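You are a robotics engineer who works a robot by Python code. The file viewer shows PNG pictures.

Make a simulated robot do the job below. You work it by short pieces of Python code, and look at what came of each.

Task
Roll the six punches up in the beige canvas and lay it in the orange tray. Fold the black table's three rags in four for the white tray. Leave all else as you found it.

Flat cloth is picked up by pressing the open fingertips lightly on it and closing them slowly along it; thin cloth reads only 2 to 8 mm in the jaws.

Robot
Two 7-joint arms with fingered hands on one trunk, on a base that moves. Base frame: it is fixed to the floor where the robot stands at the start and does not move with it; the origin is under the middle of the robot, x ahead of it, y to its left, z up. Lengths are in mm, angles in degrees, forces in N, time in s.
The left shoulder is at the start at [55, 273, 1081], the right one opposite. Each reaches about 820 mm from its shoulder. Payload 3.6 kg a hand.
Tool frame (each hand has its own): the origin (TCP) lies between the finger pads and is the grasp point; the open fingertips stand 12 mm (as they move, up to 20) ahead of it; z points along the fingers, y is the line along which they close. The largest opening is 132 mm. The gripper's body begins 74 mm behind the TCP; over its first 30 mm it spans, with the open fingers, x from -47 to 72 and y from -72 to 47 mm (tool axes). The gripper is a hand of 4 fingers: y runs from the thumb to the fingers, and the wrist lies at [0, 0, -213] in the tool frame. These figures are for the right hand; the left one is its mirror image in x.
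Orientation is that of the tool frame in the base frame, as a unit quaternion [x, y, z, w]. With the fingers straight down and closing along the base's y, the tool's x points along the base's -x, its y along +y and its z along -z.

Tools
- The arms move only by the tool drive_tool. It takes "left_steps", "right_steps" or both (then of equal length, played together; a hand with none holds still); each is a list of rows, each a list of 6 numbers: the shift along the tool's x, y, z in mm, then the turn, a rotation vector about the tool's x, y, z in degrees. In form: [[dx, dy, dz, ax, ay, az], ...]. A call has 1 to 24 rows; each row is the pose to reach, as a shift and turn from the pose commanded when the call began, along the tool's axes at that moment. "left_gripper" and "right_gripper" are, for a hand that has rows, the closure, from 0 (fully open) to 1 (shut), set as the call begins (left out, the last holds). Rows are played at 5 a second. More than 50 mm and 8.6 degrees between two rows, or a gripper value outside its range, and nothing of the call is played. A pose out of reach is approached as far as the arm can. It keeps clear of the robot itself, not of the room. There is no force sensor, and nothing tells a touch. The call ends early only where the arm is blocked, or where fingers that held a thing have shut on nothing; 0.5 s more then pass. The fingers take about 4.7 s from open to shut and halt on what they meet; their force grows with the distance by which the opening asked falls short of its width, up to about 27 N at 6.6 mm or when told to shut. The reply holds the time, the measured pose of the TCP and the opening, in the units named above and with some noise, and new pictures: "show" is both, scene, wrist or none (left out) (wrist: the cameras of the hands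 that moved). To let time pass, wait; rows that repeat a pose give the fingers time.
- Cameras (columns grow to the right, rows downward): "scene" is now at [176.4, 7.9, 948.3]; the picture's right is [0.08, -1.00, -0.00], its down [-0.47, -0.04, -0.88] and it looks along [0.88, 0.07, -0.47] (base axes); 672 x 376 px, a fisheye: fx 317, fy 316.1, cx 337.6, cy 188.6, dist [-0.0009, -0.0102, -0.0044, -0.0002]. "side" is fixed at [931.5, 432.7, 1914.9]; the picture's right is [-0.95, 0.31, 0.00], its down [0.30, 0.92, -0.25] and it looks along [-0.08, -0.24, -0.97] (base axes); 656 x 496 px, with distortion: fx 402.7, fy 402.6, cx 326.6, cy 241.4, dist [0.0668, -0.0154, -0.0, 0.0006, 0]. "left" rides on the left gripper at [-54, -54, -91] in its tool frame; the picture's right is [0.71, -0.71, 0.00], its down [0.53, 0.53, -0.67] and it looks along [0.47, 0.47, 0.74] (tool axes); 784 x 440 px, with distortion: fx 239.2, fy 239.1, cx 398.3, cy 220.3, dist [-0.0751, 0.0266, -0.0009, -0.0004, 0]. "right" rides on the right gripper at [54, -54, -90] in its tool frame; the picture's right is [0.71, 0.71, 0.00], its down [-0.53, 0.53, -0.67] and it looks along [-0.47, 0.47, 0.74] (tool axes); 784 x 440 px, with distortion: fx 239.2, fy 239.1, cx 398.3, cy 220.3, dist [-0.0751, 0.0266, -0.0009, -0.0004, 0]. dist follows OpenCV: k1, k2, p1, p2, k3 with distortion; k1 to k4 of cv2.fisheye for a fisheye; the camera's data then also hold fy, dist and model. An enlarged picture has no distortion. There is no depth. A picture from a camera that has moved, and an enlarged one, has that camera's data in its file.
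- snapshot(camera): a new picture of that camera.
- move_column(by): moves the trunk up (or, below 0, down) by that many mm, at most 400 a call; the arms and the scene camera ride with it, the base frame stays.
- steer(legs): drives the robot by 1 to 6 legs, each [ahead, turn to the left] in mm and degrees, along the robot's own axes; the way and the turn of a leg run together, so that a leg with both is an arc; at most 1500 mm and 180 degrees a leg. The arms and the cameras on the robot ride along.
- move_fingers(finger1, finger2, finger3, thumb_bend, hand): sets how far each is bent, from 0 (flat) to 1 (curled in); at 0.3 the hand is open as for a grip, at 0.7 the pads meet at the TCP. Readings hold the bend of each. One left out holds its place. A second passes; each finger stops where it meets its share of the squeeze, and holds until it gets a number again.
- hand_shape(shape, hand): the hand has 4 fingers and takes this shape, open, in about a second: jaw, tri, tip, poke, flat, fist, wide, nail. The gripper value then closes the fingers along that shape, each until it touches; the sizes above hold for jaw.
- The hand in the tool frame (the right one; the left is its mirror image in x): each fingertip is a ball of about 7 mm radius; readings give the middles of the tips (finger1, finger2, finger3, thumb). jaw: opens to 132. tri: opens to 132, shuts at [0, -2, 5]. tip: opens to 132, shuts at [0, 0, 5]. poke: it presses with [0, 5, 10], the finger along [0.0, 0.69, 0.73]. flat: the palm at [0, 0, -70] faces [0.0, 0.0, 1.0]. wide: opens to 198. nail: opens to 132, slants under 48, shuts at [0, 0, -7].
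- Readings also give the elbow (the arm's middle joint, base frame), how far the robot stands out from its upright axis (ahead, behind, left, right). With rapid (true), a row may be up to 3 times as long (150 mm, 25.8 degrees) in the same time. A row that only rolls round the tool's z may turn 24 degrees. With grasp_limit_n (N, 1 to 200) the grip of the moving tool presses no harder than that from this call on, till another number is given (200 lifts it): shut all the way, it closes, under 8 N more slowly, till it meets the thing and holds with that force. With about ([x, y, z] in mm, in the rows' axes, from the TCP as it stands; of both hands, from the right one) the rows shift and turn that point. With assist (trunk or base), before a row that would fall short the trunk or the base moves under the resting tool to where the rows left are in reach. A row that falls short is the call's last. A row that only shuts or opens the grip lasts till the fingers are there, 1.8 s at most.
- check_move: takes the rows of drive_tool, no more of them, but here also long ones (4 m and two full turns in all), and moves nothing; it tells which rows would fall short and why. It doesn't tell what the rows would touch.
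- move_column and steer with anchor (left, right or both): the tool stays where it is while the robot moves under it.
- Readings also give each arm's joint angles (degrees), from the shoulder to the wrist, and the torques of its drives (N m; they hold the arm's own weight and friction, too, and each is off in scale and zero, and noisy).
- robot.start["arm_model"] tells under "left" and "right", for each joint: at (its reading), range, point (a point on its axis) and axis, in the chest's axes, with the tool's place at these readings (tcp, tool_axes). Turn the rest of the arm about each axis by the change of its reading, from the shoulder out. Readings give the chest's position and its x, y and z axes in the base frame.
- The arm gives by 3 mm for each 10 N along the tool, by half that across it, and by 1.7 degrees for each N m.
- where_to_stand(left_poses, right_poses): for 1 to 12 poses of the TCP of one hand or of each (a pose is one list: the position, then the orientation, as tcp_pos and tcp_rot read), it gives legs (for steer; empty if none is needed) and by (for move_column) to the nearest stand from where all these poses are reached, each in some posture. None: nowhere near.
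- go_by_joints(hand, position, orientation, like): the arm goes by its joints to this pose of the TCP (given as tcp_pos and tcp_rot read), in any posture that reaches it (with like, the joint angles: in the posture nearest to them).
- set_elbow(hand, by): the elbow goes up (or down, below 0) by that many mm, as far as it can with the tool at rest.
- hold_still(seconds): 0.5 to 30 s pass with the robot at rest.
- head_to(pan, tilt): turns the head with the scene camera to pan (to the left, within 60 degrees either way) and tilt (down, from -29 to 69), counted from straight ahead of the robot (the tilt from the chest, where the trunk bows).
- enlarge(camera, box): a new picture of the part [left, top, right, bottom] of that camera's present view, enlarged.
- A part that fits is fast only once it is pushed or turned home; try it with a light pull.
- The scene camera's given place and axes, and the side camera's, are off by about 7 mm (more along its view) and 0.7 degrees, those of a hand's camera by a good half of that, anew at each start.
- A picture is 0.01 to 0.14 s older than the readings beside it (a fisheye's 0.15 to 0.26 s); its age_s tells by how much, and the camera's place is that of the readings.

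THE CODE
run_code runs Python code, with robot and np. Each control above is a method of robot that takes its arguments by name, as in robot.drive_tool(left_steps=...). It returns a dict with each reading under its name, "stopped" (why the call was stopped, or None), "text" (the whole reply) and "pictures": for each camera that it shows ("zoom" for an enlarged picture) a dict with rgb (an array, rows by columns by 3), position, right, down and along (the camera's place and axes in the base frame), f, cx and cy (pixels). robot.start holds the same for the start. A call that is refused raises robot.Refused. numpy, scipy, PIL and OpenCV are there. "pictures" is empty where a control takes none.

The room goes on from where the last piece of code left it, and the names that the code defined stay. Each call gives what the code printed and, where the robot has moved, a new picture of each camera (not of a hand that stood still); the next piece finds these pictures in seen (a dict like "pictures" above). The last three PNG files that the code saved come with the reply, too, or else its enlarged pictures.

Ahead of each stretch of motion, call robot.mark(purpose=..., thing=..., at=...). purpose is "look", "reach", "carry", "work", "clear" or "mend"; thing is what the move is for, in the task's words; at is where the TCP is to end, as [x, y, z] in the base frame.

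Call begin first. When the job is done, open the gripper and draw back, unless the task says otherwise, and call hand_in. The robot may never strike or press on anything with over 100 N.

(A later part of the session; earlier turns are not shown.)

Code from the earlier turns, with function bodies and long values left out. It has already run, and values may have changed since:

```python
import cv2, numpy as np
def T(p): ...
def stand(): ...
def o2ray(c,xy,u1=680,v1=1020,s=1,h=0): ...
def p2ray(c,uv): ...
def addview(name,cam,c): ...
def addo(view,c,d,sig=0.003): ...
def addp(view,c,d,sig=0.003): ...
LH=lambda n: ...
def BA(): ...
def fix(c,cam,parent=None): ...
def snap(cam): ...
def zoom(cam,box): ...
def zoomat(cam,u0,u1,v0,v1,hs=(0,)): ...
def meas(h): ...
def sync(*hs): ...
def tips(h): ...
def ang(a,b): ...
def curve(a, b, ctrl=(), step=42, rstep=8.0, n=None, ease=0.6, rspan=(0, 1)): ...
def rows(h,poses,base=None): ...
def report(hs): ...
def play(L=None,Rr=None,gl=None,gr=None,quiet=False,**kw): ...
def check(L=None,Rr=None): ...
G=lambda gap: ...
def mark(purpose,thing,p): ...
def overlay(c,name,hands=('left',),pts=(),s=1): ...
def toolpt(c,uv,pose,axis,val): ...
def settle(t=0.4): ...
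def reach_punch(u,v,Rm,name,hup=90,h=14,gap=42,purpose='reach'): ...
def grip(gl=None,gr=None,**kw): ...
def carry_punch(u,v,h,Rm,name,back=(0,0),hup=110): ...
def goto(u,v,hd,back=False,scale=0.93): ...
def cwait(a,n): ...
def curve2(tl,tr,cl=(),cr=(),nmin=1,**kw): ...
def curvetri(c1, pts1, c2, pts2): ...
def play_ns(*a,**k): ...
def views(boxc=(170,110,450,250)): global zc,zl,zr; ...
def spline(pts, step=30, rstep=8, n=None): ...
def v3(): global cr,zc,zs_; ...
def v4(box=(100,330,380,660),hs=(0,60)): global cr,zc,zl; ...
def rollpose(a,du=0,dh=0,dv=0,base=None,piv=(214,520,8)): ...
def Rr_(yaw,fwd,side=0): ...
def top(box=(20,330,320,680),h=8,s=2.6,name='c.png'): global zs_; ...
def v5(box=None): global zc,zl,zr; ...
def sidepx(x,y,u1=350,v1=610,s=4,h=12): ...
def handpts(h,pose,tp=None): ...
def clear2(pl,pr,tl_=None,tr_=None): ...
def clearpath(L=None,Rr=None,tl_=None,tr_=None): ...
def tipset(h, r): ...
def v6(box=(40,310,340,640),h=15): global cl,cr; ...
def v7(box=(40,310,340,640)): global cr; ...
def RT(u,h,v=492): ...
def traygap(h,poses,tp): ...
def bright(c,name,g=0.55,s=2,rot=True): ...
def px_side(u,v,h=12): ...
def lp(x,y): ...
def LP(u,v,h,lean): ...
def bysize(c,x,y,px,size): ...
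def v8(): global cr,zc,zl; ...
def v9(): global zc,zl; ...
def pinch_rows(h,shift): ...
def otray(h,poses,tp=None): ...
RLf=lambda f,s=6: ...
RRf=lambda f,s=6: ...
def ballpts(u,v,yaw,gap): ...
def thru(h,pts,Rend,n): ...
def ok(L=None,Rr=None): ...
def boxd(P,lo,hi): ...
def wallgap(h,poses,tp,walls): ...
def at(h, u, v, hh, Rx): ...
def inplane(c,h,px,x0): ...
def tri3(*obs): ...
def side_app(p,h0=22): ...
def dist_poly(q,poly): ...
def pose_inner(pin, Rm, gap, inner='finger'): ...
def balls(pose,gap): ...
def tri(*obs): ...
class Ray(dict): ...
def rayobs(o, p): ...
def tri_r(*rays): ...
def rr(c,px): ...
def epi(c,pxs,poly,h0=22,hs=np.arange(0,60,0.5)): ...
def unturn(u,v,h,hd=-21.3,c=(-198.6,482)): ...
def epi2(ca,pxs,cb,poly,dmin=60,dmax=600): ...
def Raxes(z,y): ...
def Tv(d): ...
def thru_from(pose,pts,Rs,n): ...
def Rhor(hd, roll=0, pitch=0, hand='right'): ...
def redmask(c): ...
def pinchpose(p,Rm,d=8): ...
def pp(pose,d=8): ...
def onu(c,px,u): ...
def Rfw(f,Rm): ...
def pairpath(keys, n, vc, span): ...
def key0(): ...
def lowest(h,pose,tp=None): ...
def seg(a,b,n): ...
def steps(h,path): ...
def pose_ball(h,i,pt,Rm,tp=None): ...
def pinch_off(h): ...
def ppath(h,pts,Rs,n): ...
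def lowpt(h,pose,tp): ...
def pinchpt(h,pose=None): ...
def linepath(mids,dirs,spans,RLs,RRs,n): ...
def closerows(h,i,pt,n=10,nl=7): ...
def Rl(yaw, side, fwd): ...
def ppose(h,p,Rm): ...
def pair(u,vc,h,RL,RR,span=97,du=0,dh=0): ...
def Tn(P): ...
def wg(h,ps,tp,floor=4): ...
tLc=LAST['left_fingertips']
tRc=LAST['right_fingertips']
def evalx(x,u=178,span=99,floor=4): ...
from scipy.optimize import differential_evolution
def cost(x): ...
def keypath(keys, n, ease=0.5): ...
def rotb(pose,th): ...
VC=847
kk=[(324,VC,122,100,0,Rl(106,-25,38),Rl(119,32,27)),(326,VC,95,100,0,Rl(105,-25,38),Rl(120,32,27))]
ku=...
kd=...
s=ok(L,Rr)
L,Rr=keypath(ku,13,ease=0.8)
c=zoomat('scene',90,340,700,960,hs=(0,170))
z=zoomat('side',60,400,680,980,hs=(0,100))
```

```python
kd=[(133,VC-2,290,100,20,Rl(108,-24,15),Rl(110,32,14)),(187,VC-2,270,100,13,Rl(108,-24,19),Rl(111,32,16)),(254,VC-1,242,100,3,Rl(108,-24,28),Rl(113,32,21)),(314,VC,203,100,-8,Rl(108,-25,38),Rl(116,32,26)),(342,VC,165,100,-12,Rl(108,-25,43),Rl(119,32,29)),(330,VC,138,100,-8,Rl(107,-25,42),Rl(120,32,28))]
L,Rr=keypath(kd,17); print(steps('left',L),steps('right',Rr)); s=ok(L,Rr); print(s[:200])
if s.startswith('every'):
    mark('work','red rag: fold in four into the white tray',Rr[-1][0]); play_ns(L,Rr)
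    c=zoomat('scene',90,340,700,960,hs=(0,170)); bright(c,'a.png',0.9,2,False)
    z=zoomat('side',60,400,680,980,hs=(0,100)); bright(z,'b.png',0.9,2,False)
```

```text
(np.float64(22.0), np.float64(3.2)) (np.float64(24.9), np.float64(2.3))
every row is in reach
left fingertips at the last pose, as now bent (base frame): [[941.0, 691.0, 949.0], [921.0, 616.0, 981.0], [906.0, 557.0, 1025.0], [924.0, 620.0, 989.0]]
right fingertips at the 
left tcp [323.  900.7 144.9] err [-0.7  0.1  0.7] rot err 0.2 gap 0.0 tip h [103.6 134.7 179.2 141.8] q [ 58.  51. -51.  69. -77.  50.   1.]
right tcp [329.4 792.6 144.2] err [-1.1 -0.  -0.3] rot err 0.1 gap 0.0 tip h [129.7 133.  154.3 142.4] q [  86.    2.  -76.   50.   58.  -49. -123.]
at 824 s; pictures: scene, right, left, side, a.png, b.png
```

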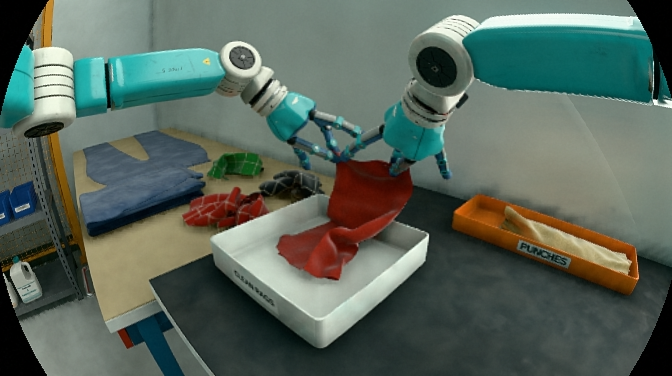

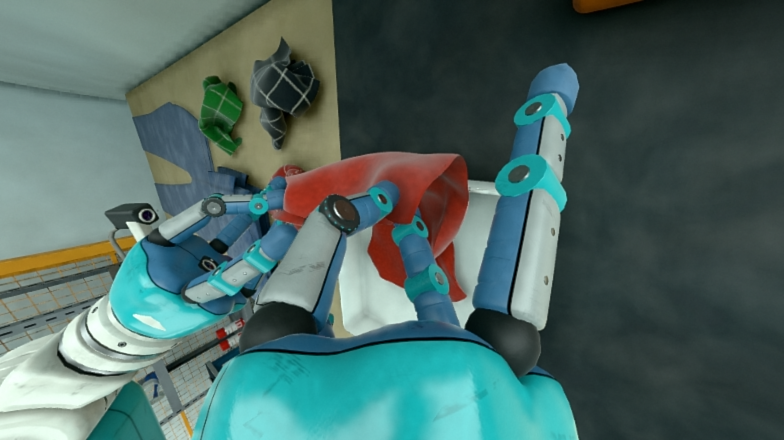

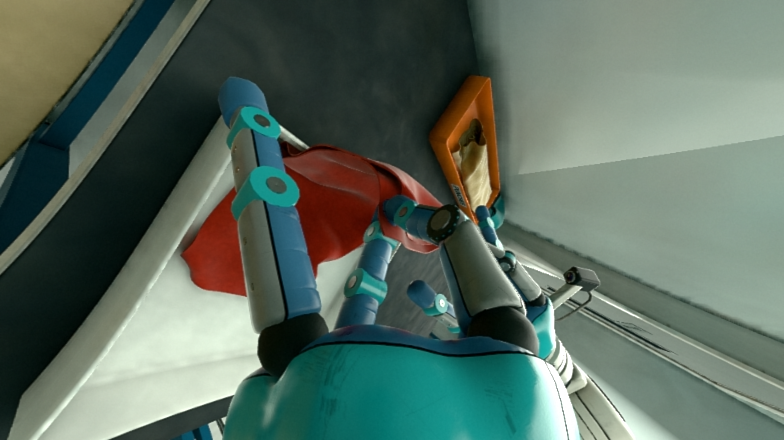

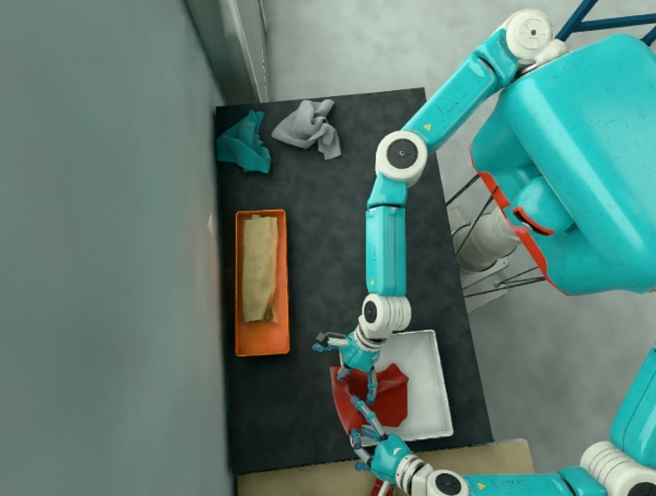

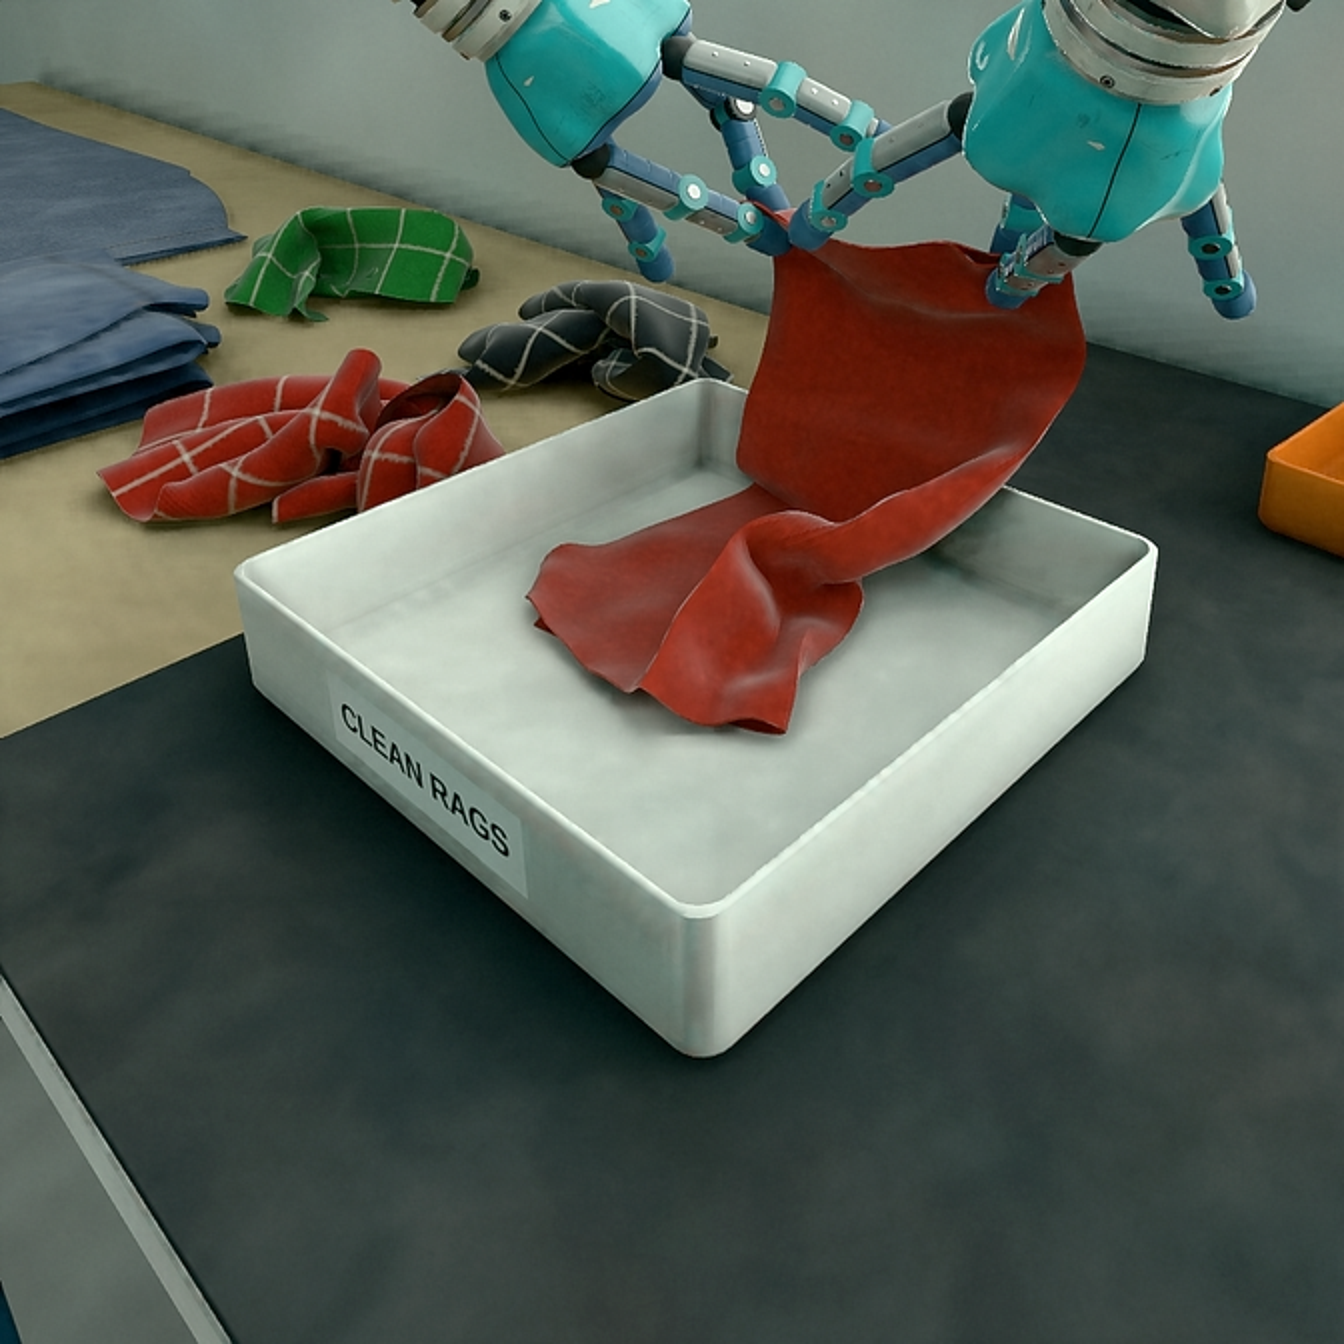

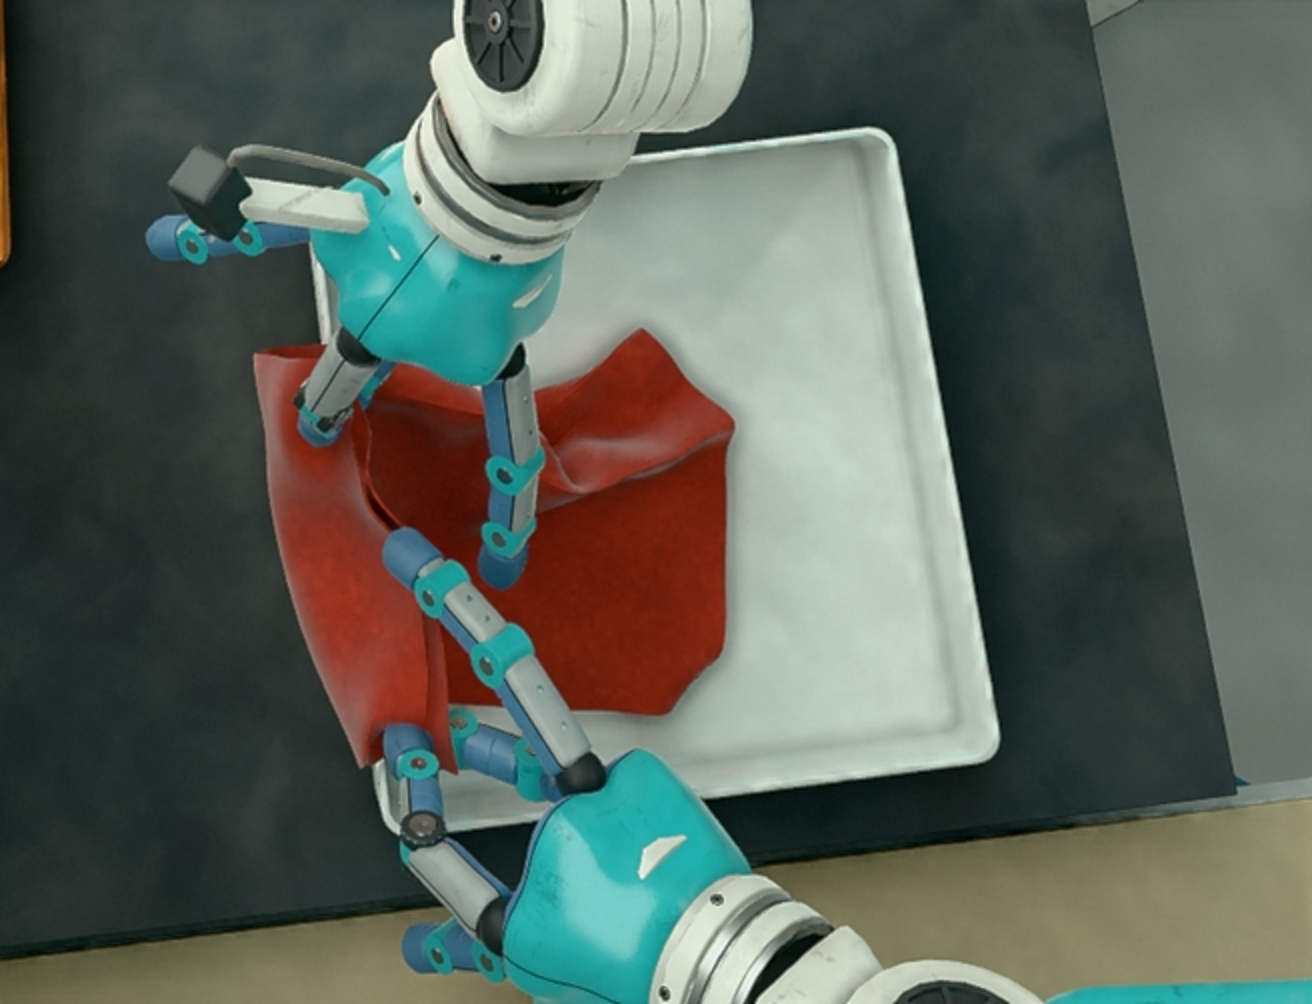

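```python
print(tri_r(rr(c,(790/2,513/2)),rr(z,(560/2,480/2))), tri_r(rr(c,(787/2,733/2)),rr(z,(642/2,329/2))), tri_r(rr(c,(640/2,688/2)),rr(z,(733/2,428/2))), tri_r(rr(c,(527/2,596/2)),rr(z,(722/2,655/2))))
ku=[(300,VC,205,100,-4,Rl(114,-27,33),Rl(110,32,24)),(250,VC,275,101,0,Rl(124,-29,24),Rl(97,32,19)),(205,VC-2,316,101,0,Rl(132,-30,17),Rl(84,32,15))]
L,Rr=keypath(ku,11,ease=0.8); print(steps('left',L),steps('right',Rr),clearpath(L,Rr)); s=ok(L,Rr); print(s[:300])
zl=zoom('left',[150,120,420,330]); bright(zl,'a.png',0.7,2,False)
```

```text
(array([253.3, 828.6,  55. ]), [4.1, 4.1]) (array([204.7, 782.1,   8.8]), [1.3, 1.3]) (array([176.4, 822.6,  21.9]), [1.3, 1.3]) (array([192.5, 906.8,  13.4]), [1.5, 1.5])
(np.float64(27.9), np.float64(5.4)) (np.float64(29.1), np.float64(5.8)) [22, 23, 24, 26, 27, 27, 27, 27, 25, 24, 23]
every row is in reach
left fingertips at the last pose, as now bent (base frame): [[774.0, 707.0, 1122.0], [802.0, 639.0, 1161.0], [835.0, 589.0, 1207.0], [806.0, 644.0, 1165.0]]
right fingertips at the last pose, as now bent (base frame): [[768.0, 471.0, 1124.0], [777.0, 546.0, 1160.0], [792.0, 604
at 824 s; pictures: scene, side, a.png
```

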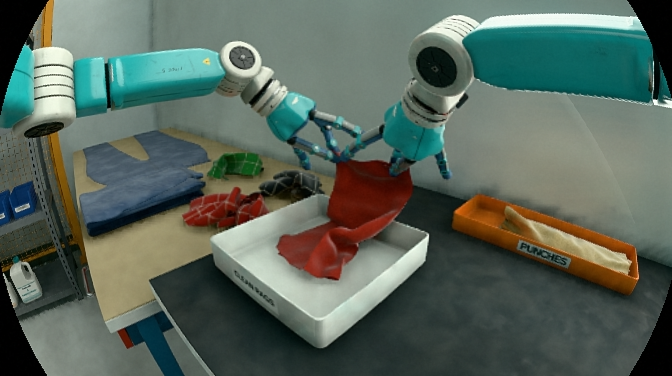

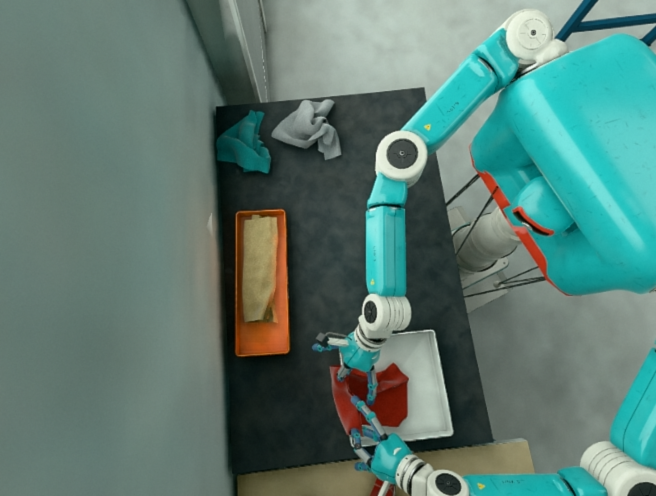

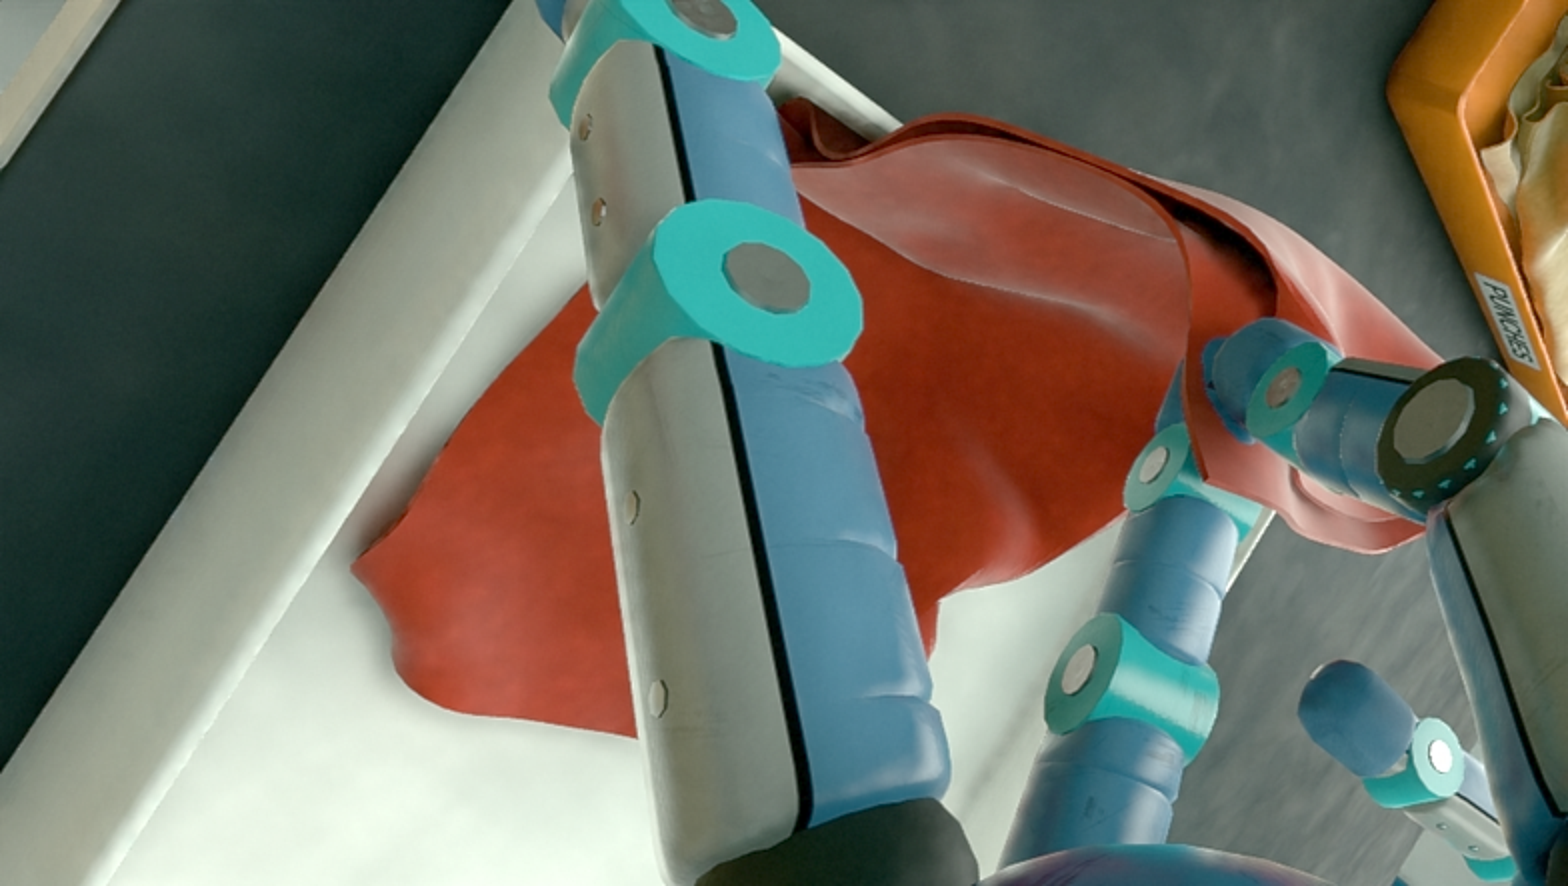

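```python
mark('mend','red rag: lift the ridged strip and untwist it',Rr[-1][0]); play_ns(L,Rr)
c=zoomat('scene',90,340,700,960,hs=(0,330)); bright(c,'a.png',0.7,2,False)
z=zoomat('side',60,400,680,980,hs=(0,100)); bright(z,'b.png',0.9,2,False)
zl=zoom('left',[230,0,480,260]); bright(zl,'c.png',0.8,2,False)
```

```text
left tcp [204.9 900.7 323.3] err [-0.5  0.2  1.1] rot err 0.3 gap 0.0 tip h [277.6 315.3 361.1 318.9] q [ 78.  68. -54.  78. -60.  86.  47.]
right tcp [202.3 790.  323. ] err [-0.7  0.1 -0.2] rot err 0.2 gap 0.0 tip h [278.  313.3 359.8 317.9] q [ 99.   7. -58.  69.  70. -76. -76.]
at 829 s; pictures: scene, right, left, side, a.png, b.png, c.png
```

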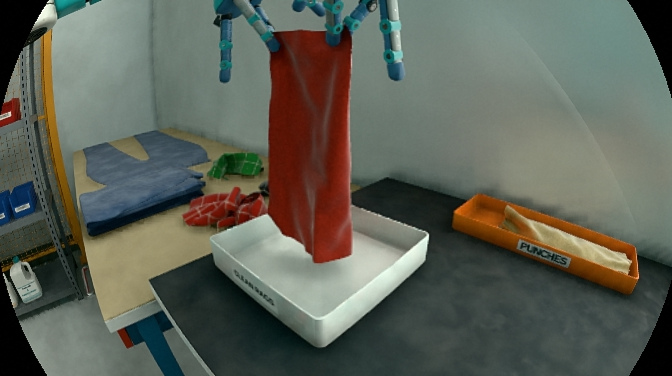

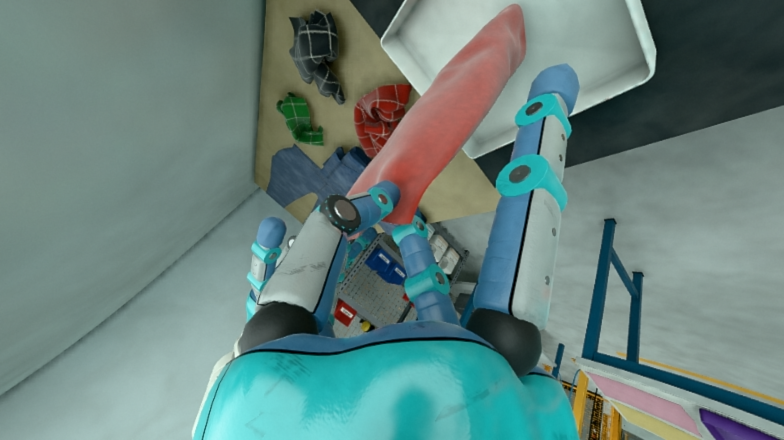

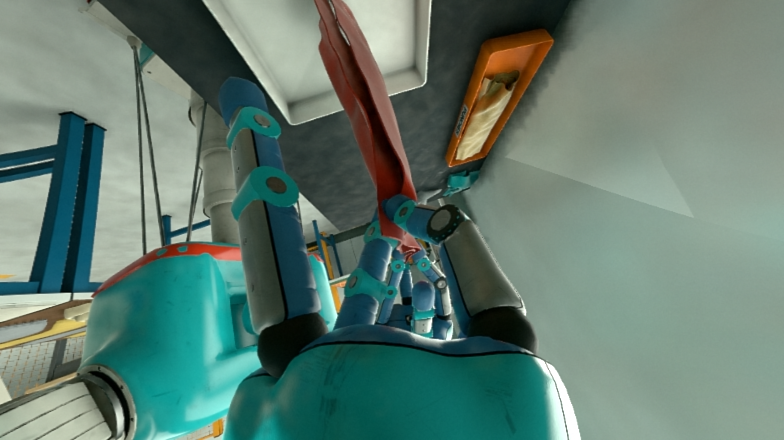

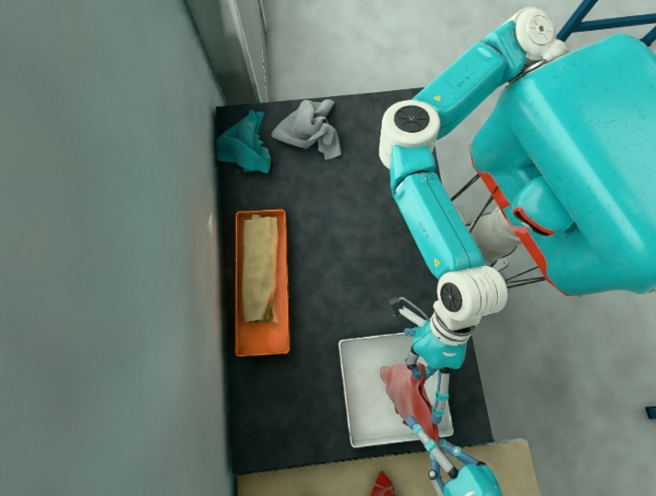

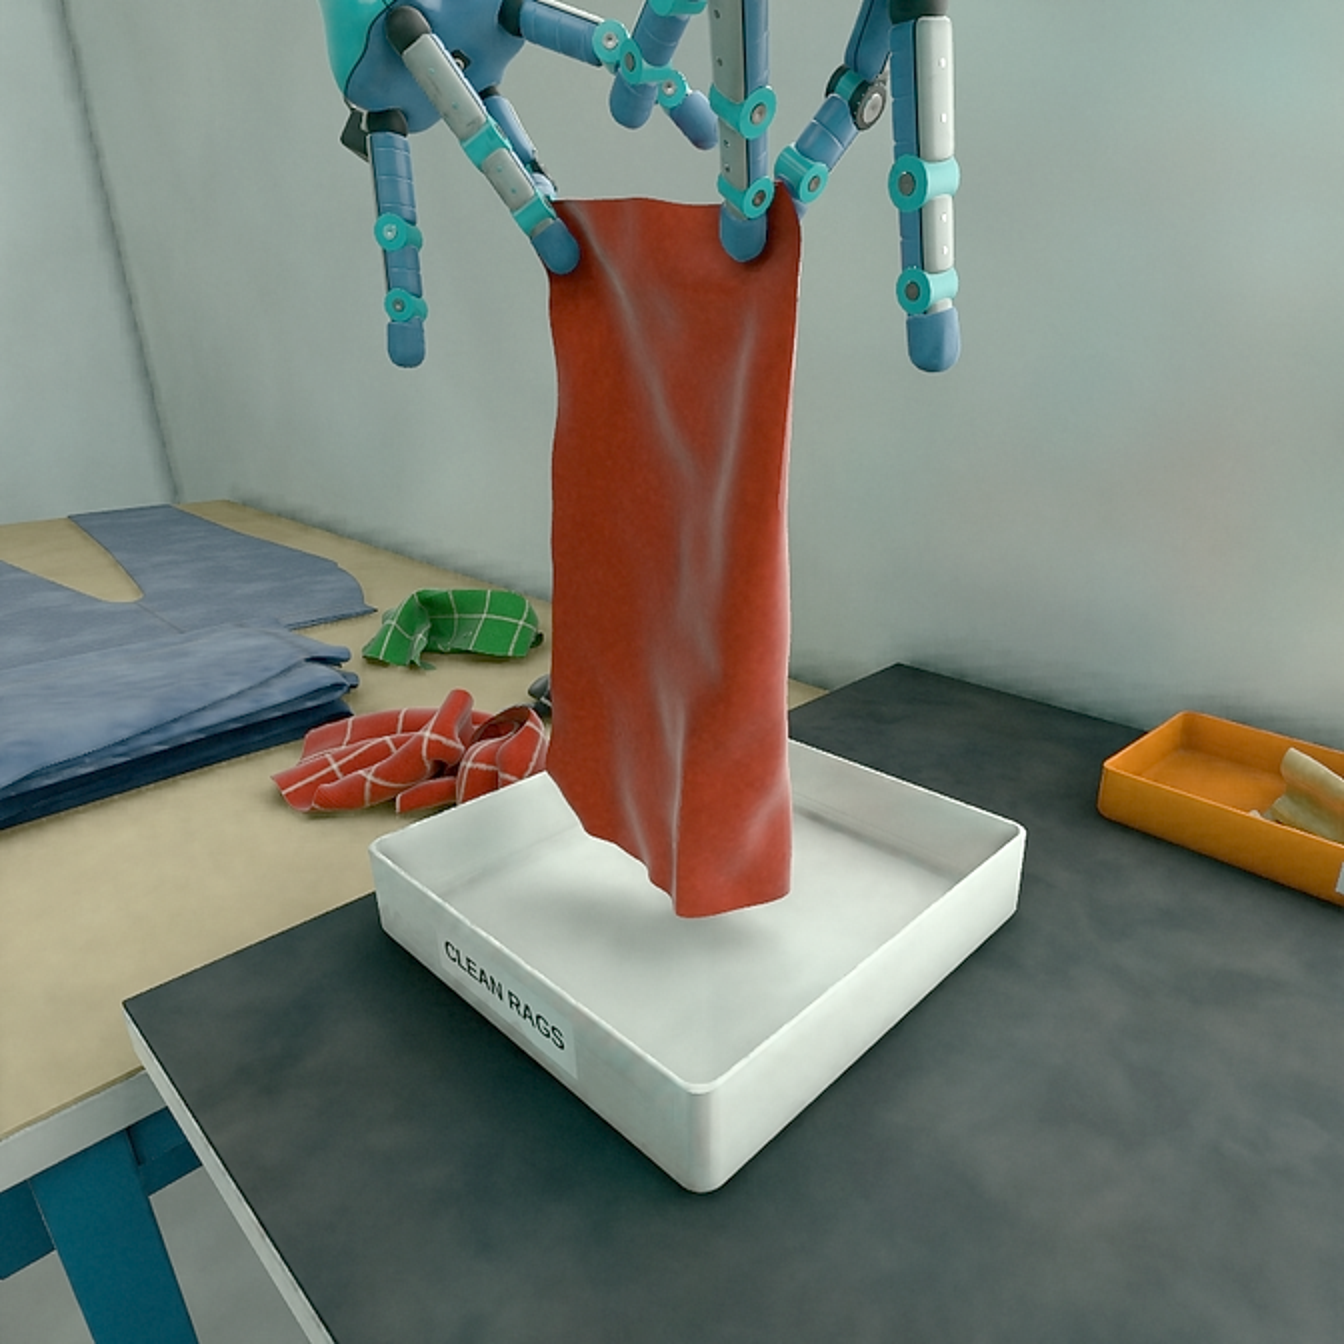

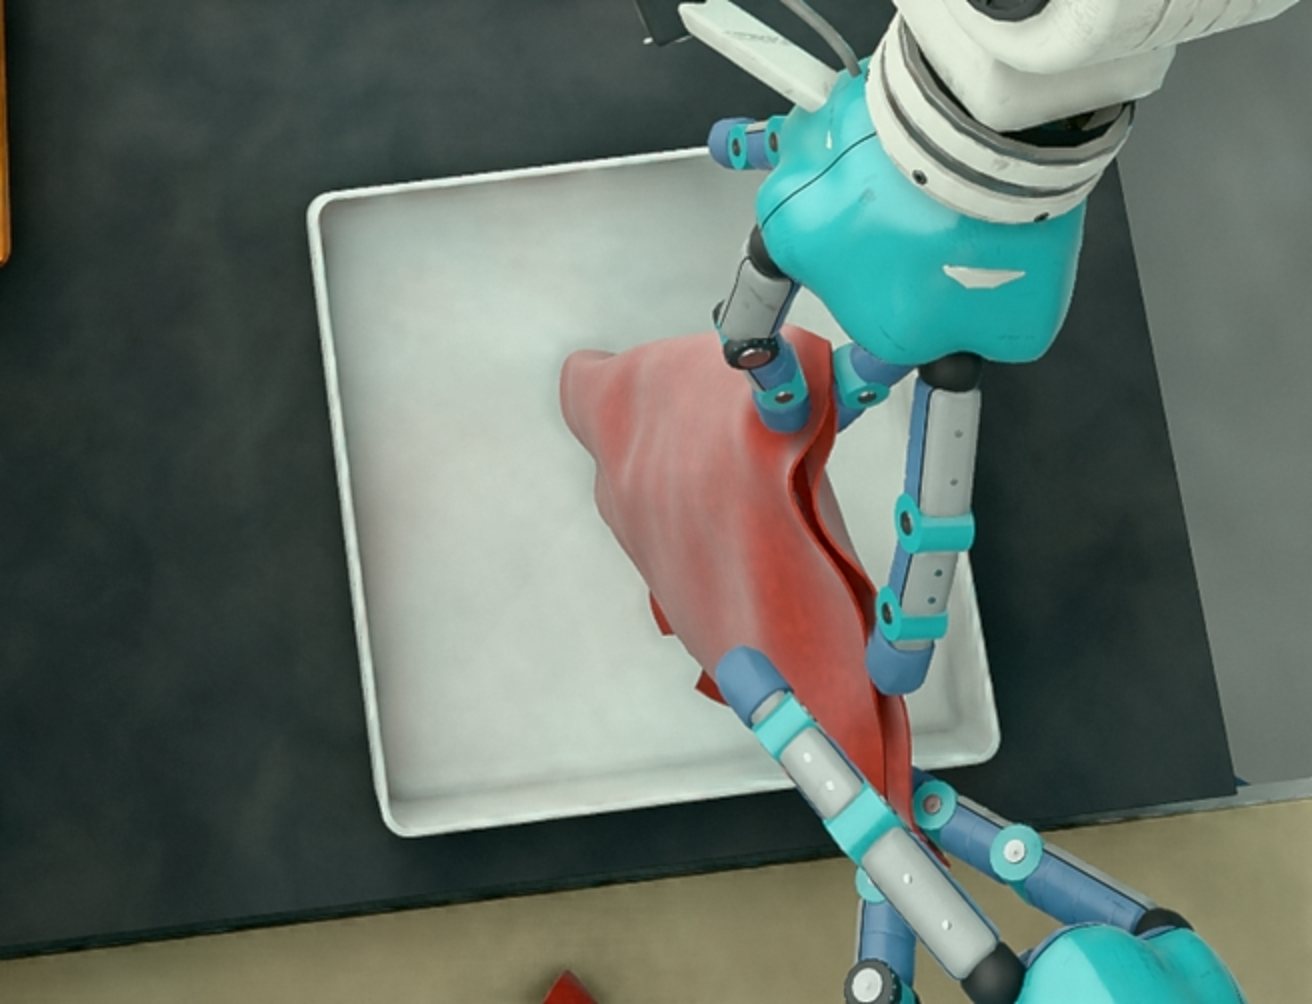

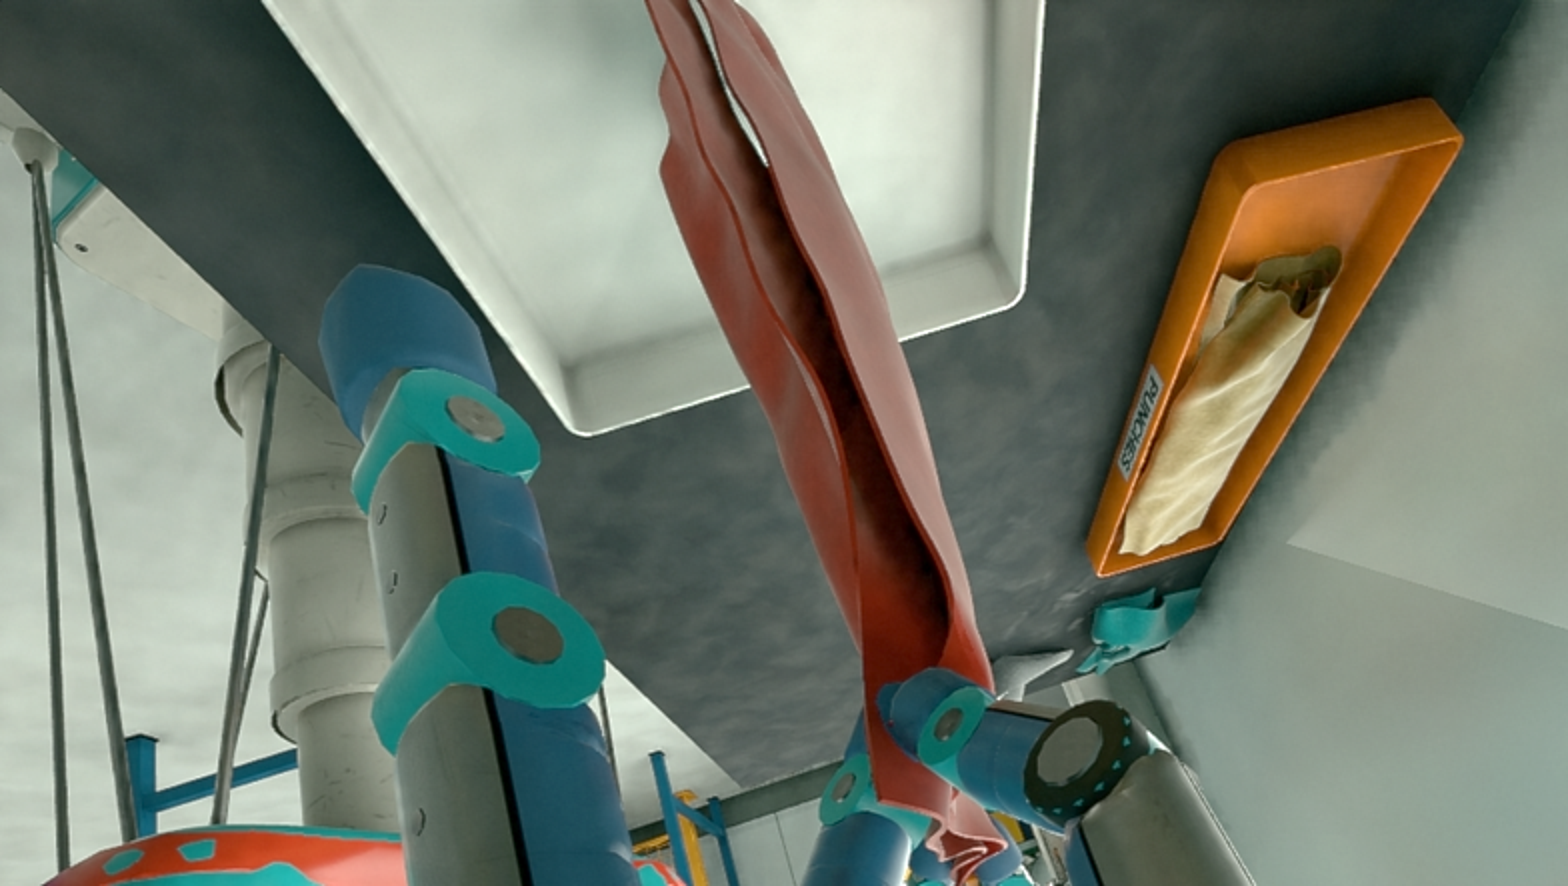

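```python
def cost2(x):
    c,wl,wr=evalx(x,u=262,span=101); yl,yr,sl,sr,fl,fr,vc,h=x
    return h+0.15*(abs(yl-125)+abs(yr-88))+0.15*(fl+fr)+5*(max(0,12-c)+max(0,10-wl)+max(0,10-wr))
cands=[]
for seed,vb in ((2,(835,852)),(3,(835,852)),(4,(805,825)),(5,(805,825))):
    r=differential_evolution(cost2,[(105,140),(75,125),(5,45),(22,45),(12,45),(0,25),vb,(25,100)],popsize=7,maxiter=45,seed=seed,polish=False,tol=1e-4)
    yl,yr,sl,sr,fl,fr,vc,h=r.x; a,b=pair(262,vc,h,Rl(yl,-sl,fl),Rl(yr,sr,fr),101)
    print(np.round(r.x,0),round(r.fun,1),np.round(evalx(r.x,u=262,span=101),1),ok([a],[b])[:120].replace('\n',' ')); cands.append(r.x)
for u,h in ((120,160),(130,135),(285,290)):
  for vc in (820,847):
    a,b=pair(u,vc,h,Rl(130,-28,20),Rl(86,32,10),101); print(u,h,vc,ok([a],[b])[:160].replace('\n',' '))
```

```text
[122. 124.  25.  26.  12.  25. 852.  63.] 74.8 [16.8 14.6 11. ] every row is in reach left fingertips at the last pose, as now bent (base frame): [[841.0, 710.0, 877.0], [858.0, 634.0,
[126. 124.  25.  23.  19.  24. 851.  62.] 74.3 [14.5 10.1  9.9] right hand would fall short: row 1 (row 1: the arm would meet the robot's body; short by 16.0 mm and 3.0 degrees; the la
[138.  88.  14.  22.  12.   2. 805.  49.] 53.4 [14.7 12.1 10.1] every row is in reach left fingertips at the last pose, as now bent (base frame): [[809.0, 659.0, 876.0], [849.0, 589.0,
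[139.  88.  13.  22.  13.   2. 808.  49.] 53.6 [14.7 11.2 10. ] every row is in reach left fingertips at the last pose, as now bent (base frame): [[808.0, 661.0, 876.0], [850.0, 591.0,
120 160 820 every row is in reach left fingertips at the last pose, as now bent (base frame): [[690.0, 702.0, 966.0], [713.0, 632.0, 1005.0], [742.0, 580.0, 1051.0], [718.0
120 160 847 every row is in reach left fingertips at the last pose, as now bent (base frame): [[695.0, 729.0, 966.0], [719.0, 659.0, 1005.0], [748.0, 607.0, 1051.0], [723.0
130 135 820 every row is in reach left fingertips at the last pose, as now bent (base frame): [[699.0, 700.0, 941.0], [723.0, 630.0, 980.0], [752.0, 578.0, 1026.0], [727.0,
130 135 847 every row is in reach left fingertips at the last pose, as now bent (base frame): [[705.0, 727.0, 941.0], [729.0, 656.0, 980.0], [758.0, 605.0, 1026.0], [733.0,
285 290 820 every row is in reach left fingertips at the last pose, as now bent (base frame): [[851.0, 668.0, 1096.0], [875.0, 598.0, 1135.0], [904.0, 546.0, 1181.0], [879.
285 290 847 every row is in reach left fingertips at the last pose, as now bent (base frame): [[857.0, 694.0, 1096.0], [880.0, 624.0, 1135.0], [909.0, 572.0, 1181.0], [885.
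at 829 s; pictures: scene, side
```

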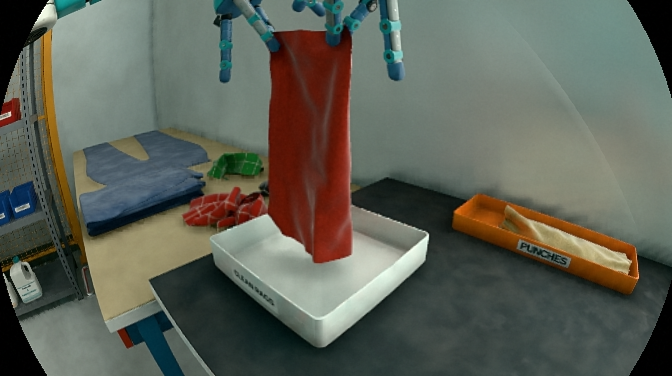

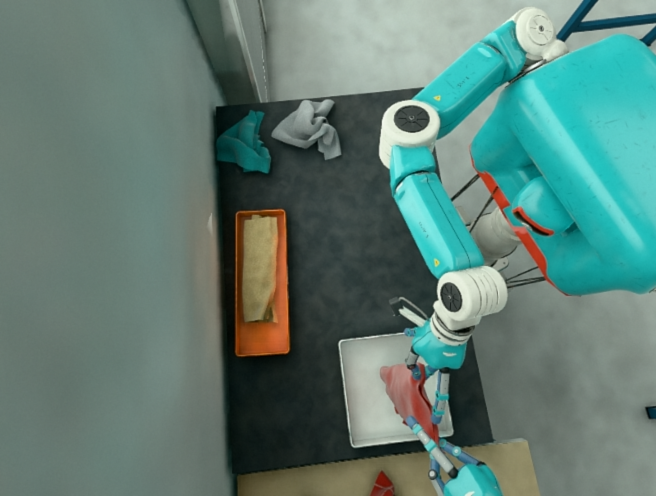

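```python
RL_=lambda f,s=30,y=132:Rl(y,-s,f)
kr=[(262,824,314,101,0,RL_(20),Rl(84,32,14)),(296,814,304,101,0,RL_(22),Rl(84,32,14)),(292,813,285,101,0,RL_(22),Rl(84,32,14)),(255,816,267,101,0,RL_(21),Rl(84,32,13)),(200,822,241,101,0,RL_(19),Rl(85,32,11)),(152,826,204,101,0,RL_(17),Rl(85,31,9)),(126,825,160,101,0,RL_(15,28),Rl(86,30,8))]
kb=[(134,821,137,101,0,RL_(14,26,133),Rl(86,29,7)),(167,816,122,101,0,RL_(13,22,135),Rl(87,27,5)),(206,811,102,101,0,RL_(13,18,137),Rl(88,25,4)),(239,809,76,101,0,RL_(13,15,138),Rl(88,23,3)),(264,808,50,101,0,RL_(13,13,139),Rl(88,22,2))]
L,Rr=keypath(kr+kb,36); print(clearpath(L,Rr)); print([int(wg('left',p,tLc)) for p in L][-14:],[int(wg('right',p,tRc)) for p in Rr][-14:]); s=ok(L,Rr); print(s[:300])
if s.startswith('every'):
    L,Rr=keypath(kr,22,ease=0.6); print(steps('left',L),steps('right',Rr))
    mark('work','red rag: fold in four into the white tray',Rr[-1][0]); play_ns(L,Rr)
    c=zoomat('scene',90,340,700,960,hs=(0,170)); bright(c,'a.png',0.9,2,False)
    z=zoomat('side',60,400,680,980,hs=(0,100)); bright(z,'b.png',0.9,2,False)
```

```text
[23, 22, 22, 22, 21, 20, 20, 19, 19, 19, 19, 19, 19, 20, 20, 20, 20, 20, 20, 21, 22, 22, 22, 23, 23, 23, 22, 21, 19, 19, 18, 17, 17, 17, 17, 16]
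[52, 42, 37, 37, 35, 31, 27, 24, 21, 20, 20, 20, 20, 15] [54, 47, 44, 42, 39, 36, 34, 32, 30, 30, 28, 22, 16, 11]
every row is in reach
left fingertips at the last pose, as now bent (base frame): [[809.0, 660.0, 877.0], [852.0, 591.0, 894.0], [897.0, 538.0, 923.0], [856.0, 596.0, 900.0]]
right fingertips at the last pose, as now bent (base frame): [[814.0, 418.0, 872.0], [828.0, 497.0, 895.0], [848.0, 561.0, 92
(np.float64(20.5), np.float64(0.9)) (np.float64(20.5), np.float64(0.7))
left tcp [127.  880.4 166.9] err [0.4 0.1 0.6] rot err 0.3 gap 0.0 tip h [124.4 158.7 201.7 163.5] q [ 56.  78. -57. 103. -66.  65.  48.]
right tcp [123.7 770.5 167.2] err [-0.9  0.5 -0.6] rot err 0.2 gap 0.0 tip h [125.  157.6 201.4 161.2] q [ 84.   4. -70.  84.  60. -70. -61.]
at 837 s; pictures: scene, right, left, side, a.png, b.png
```

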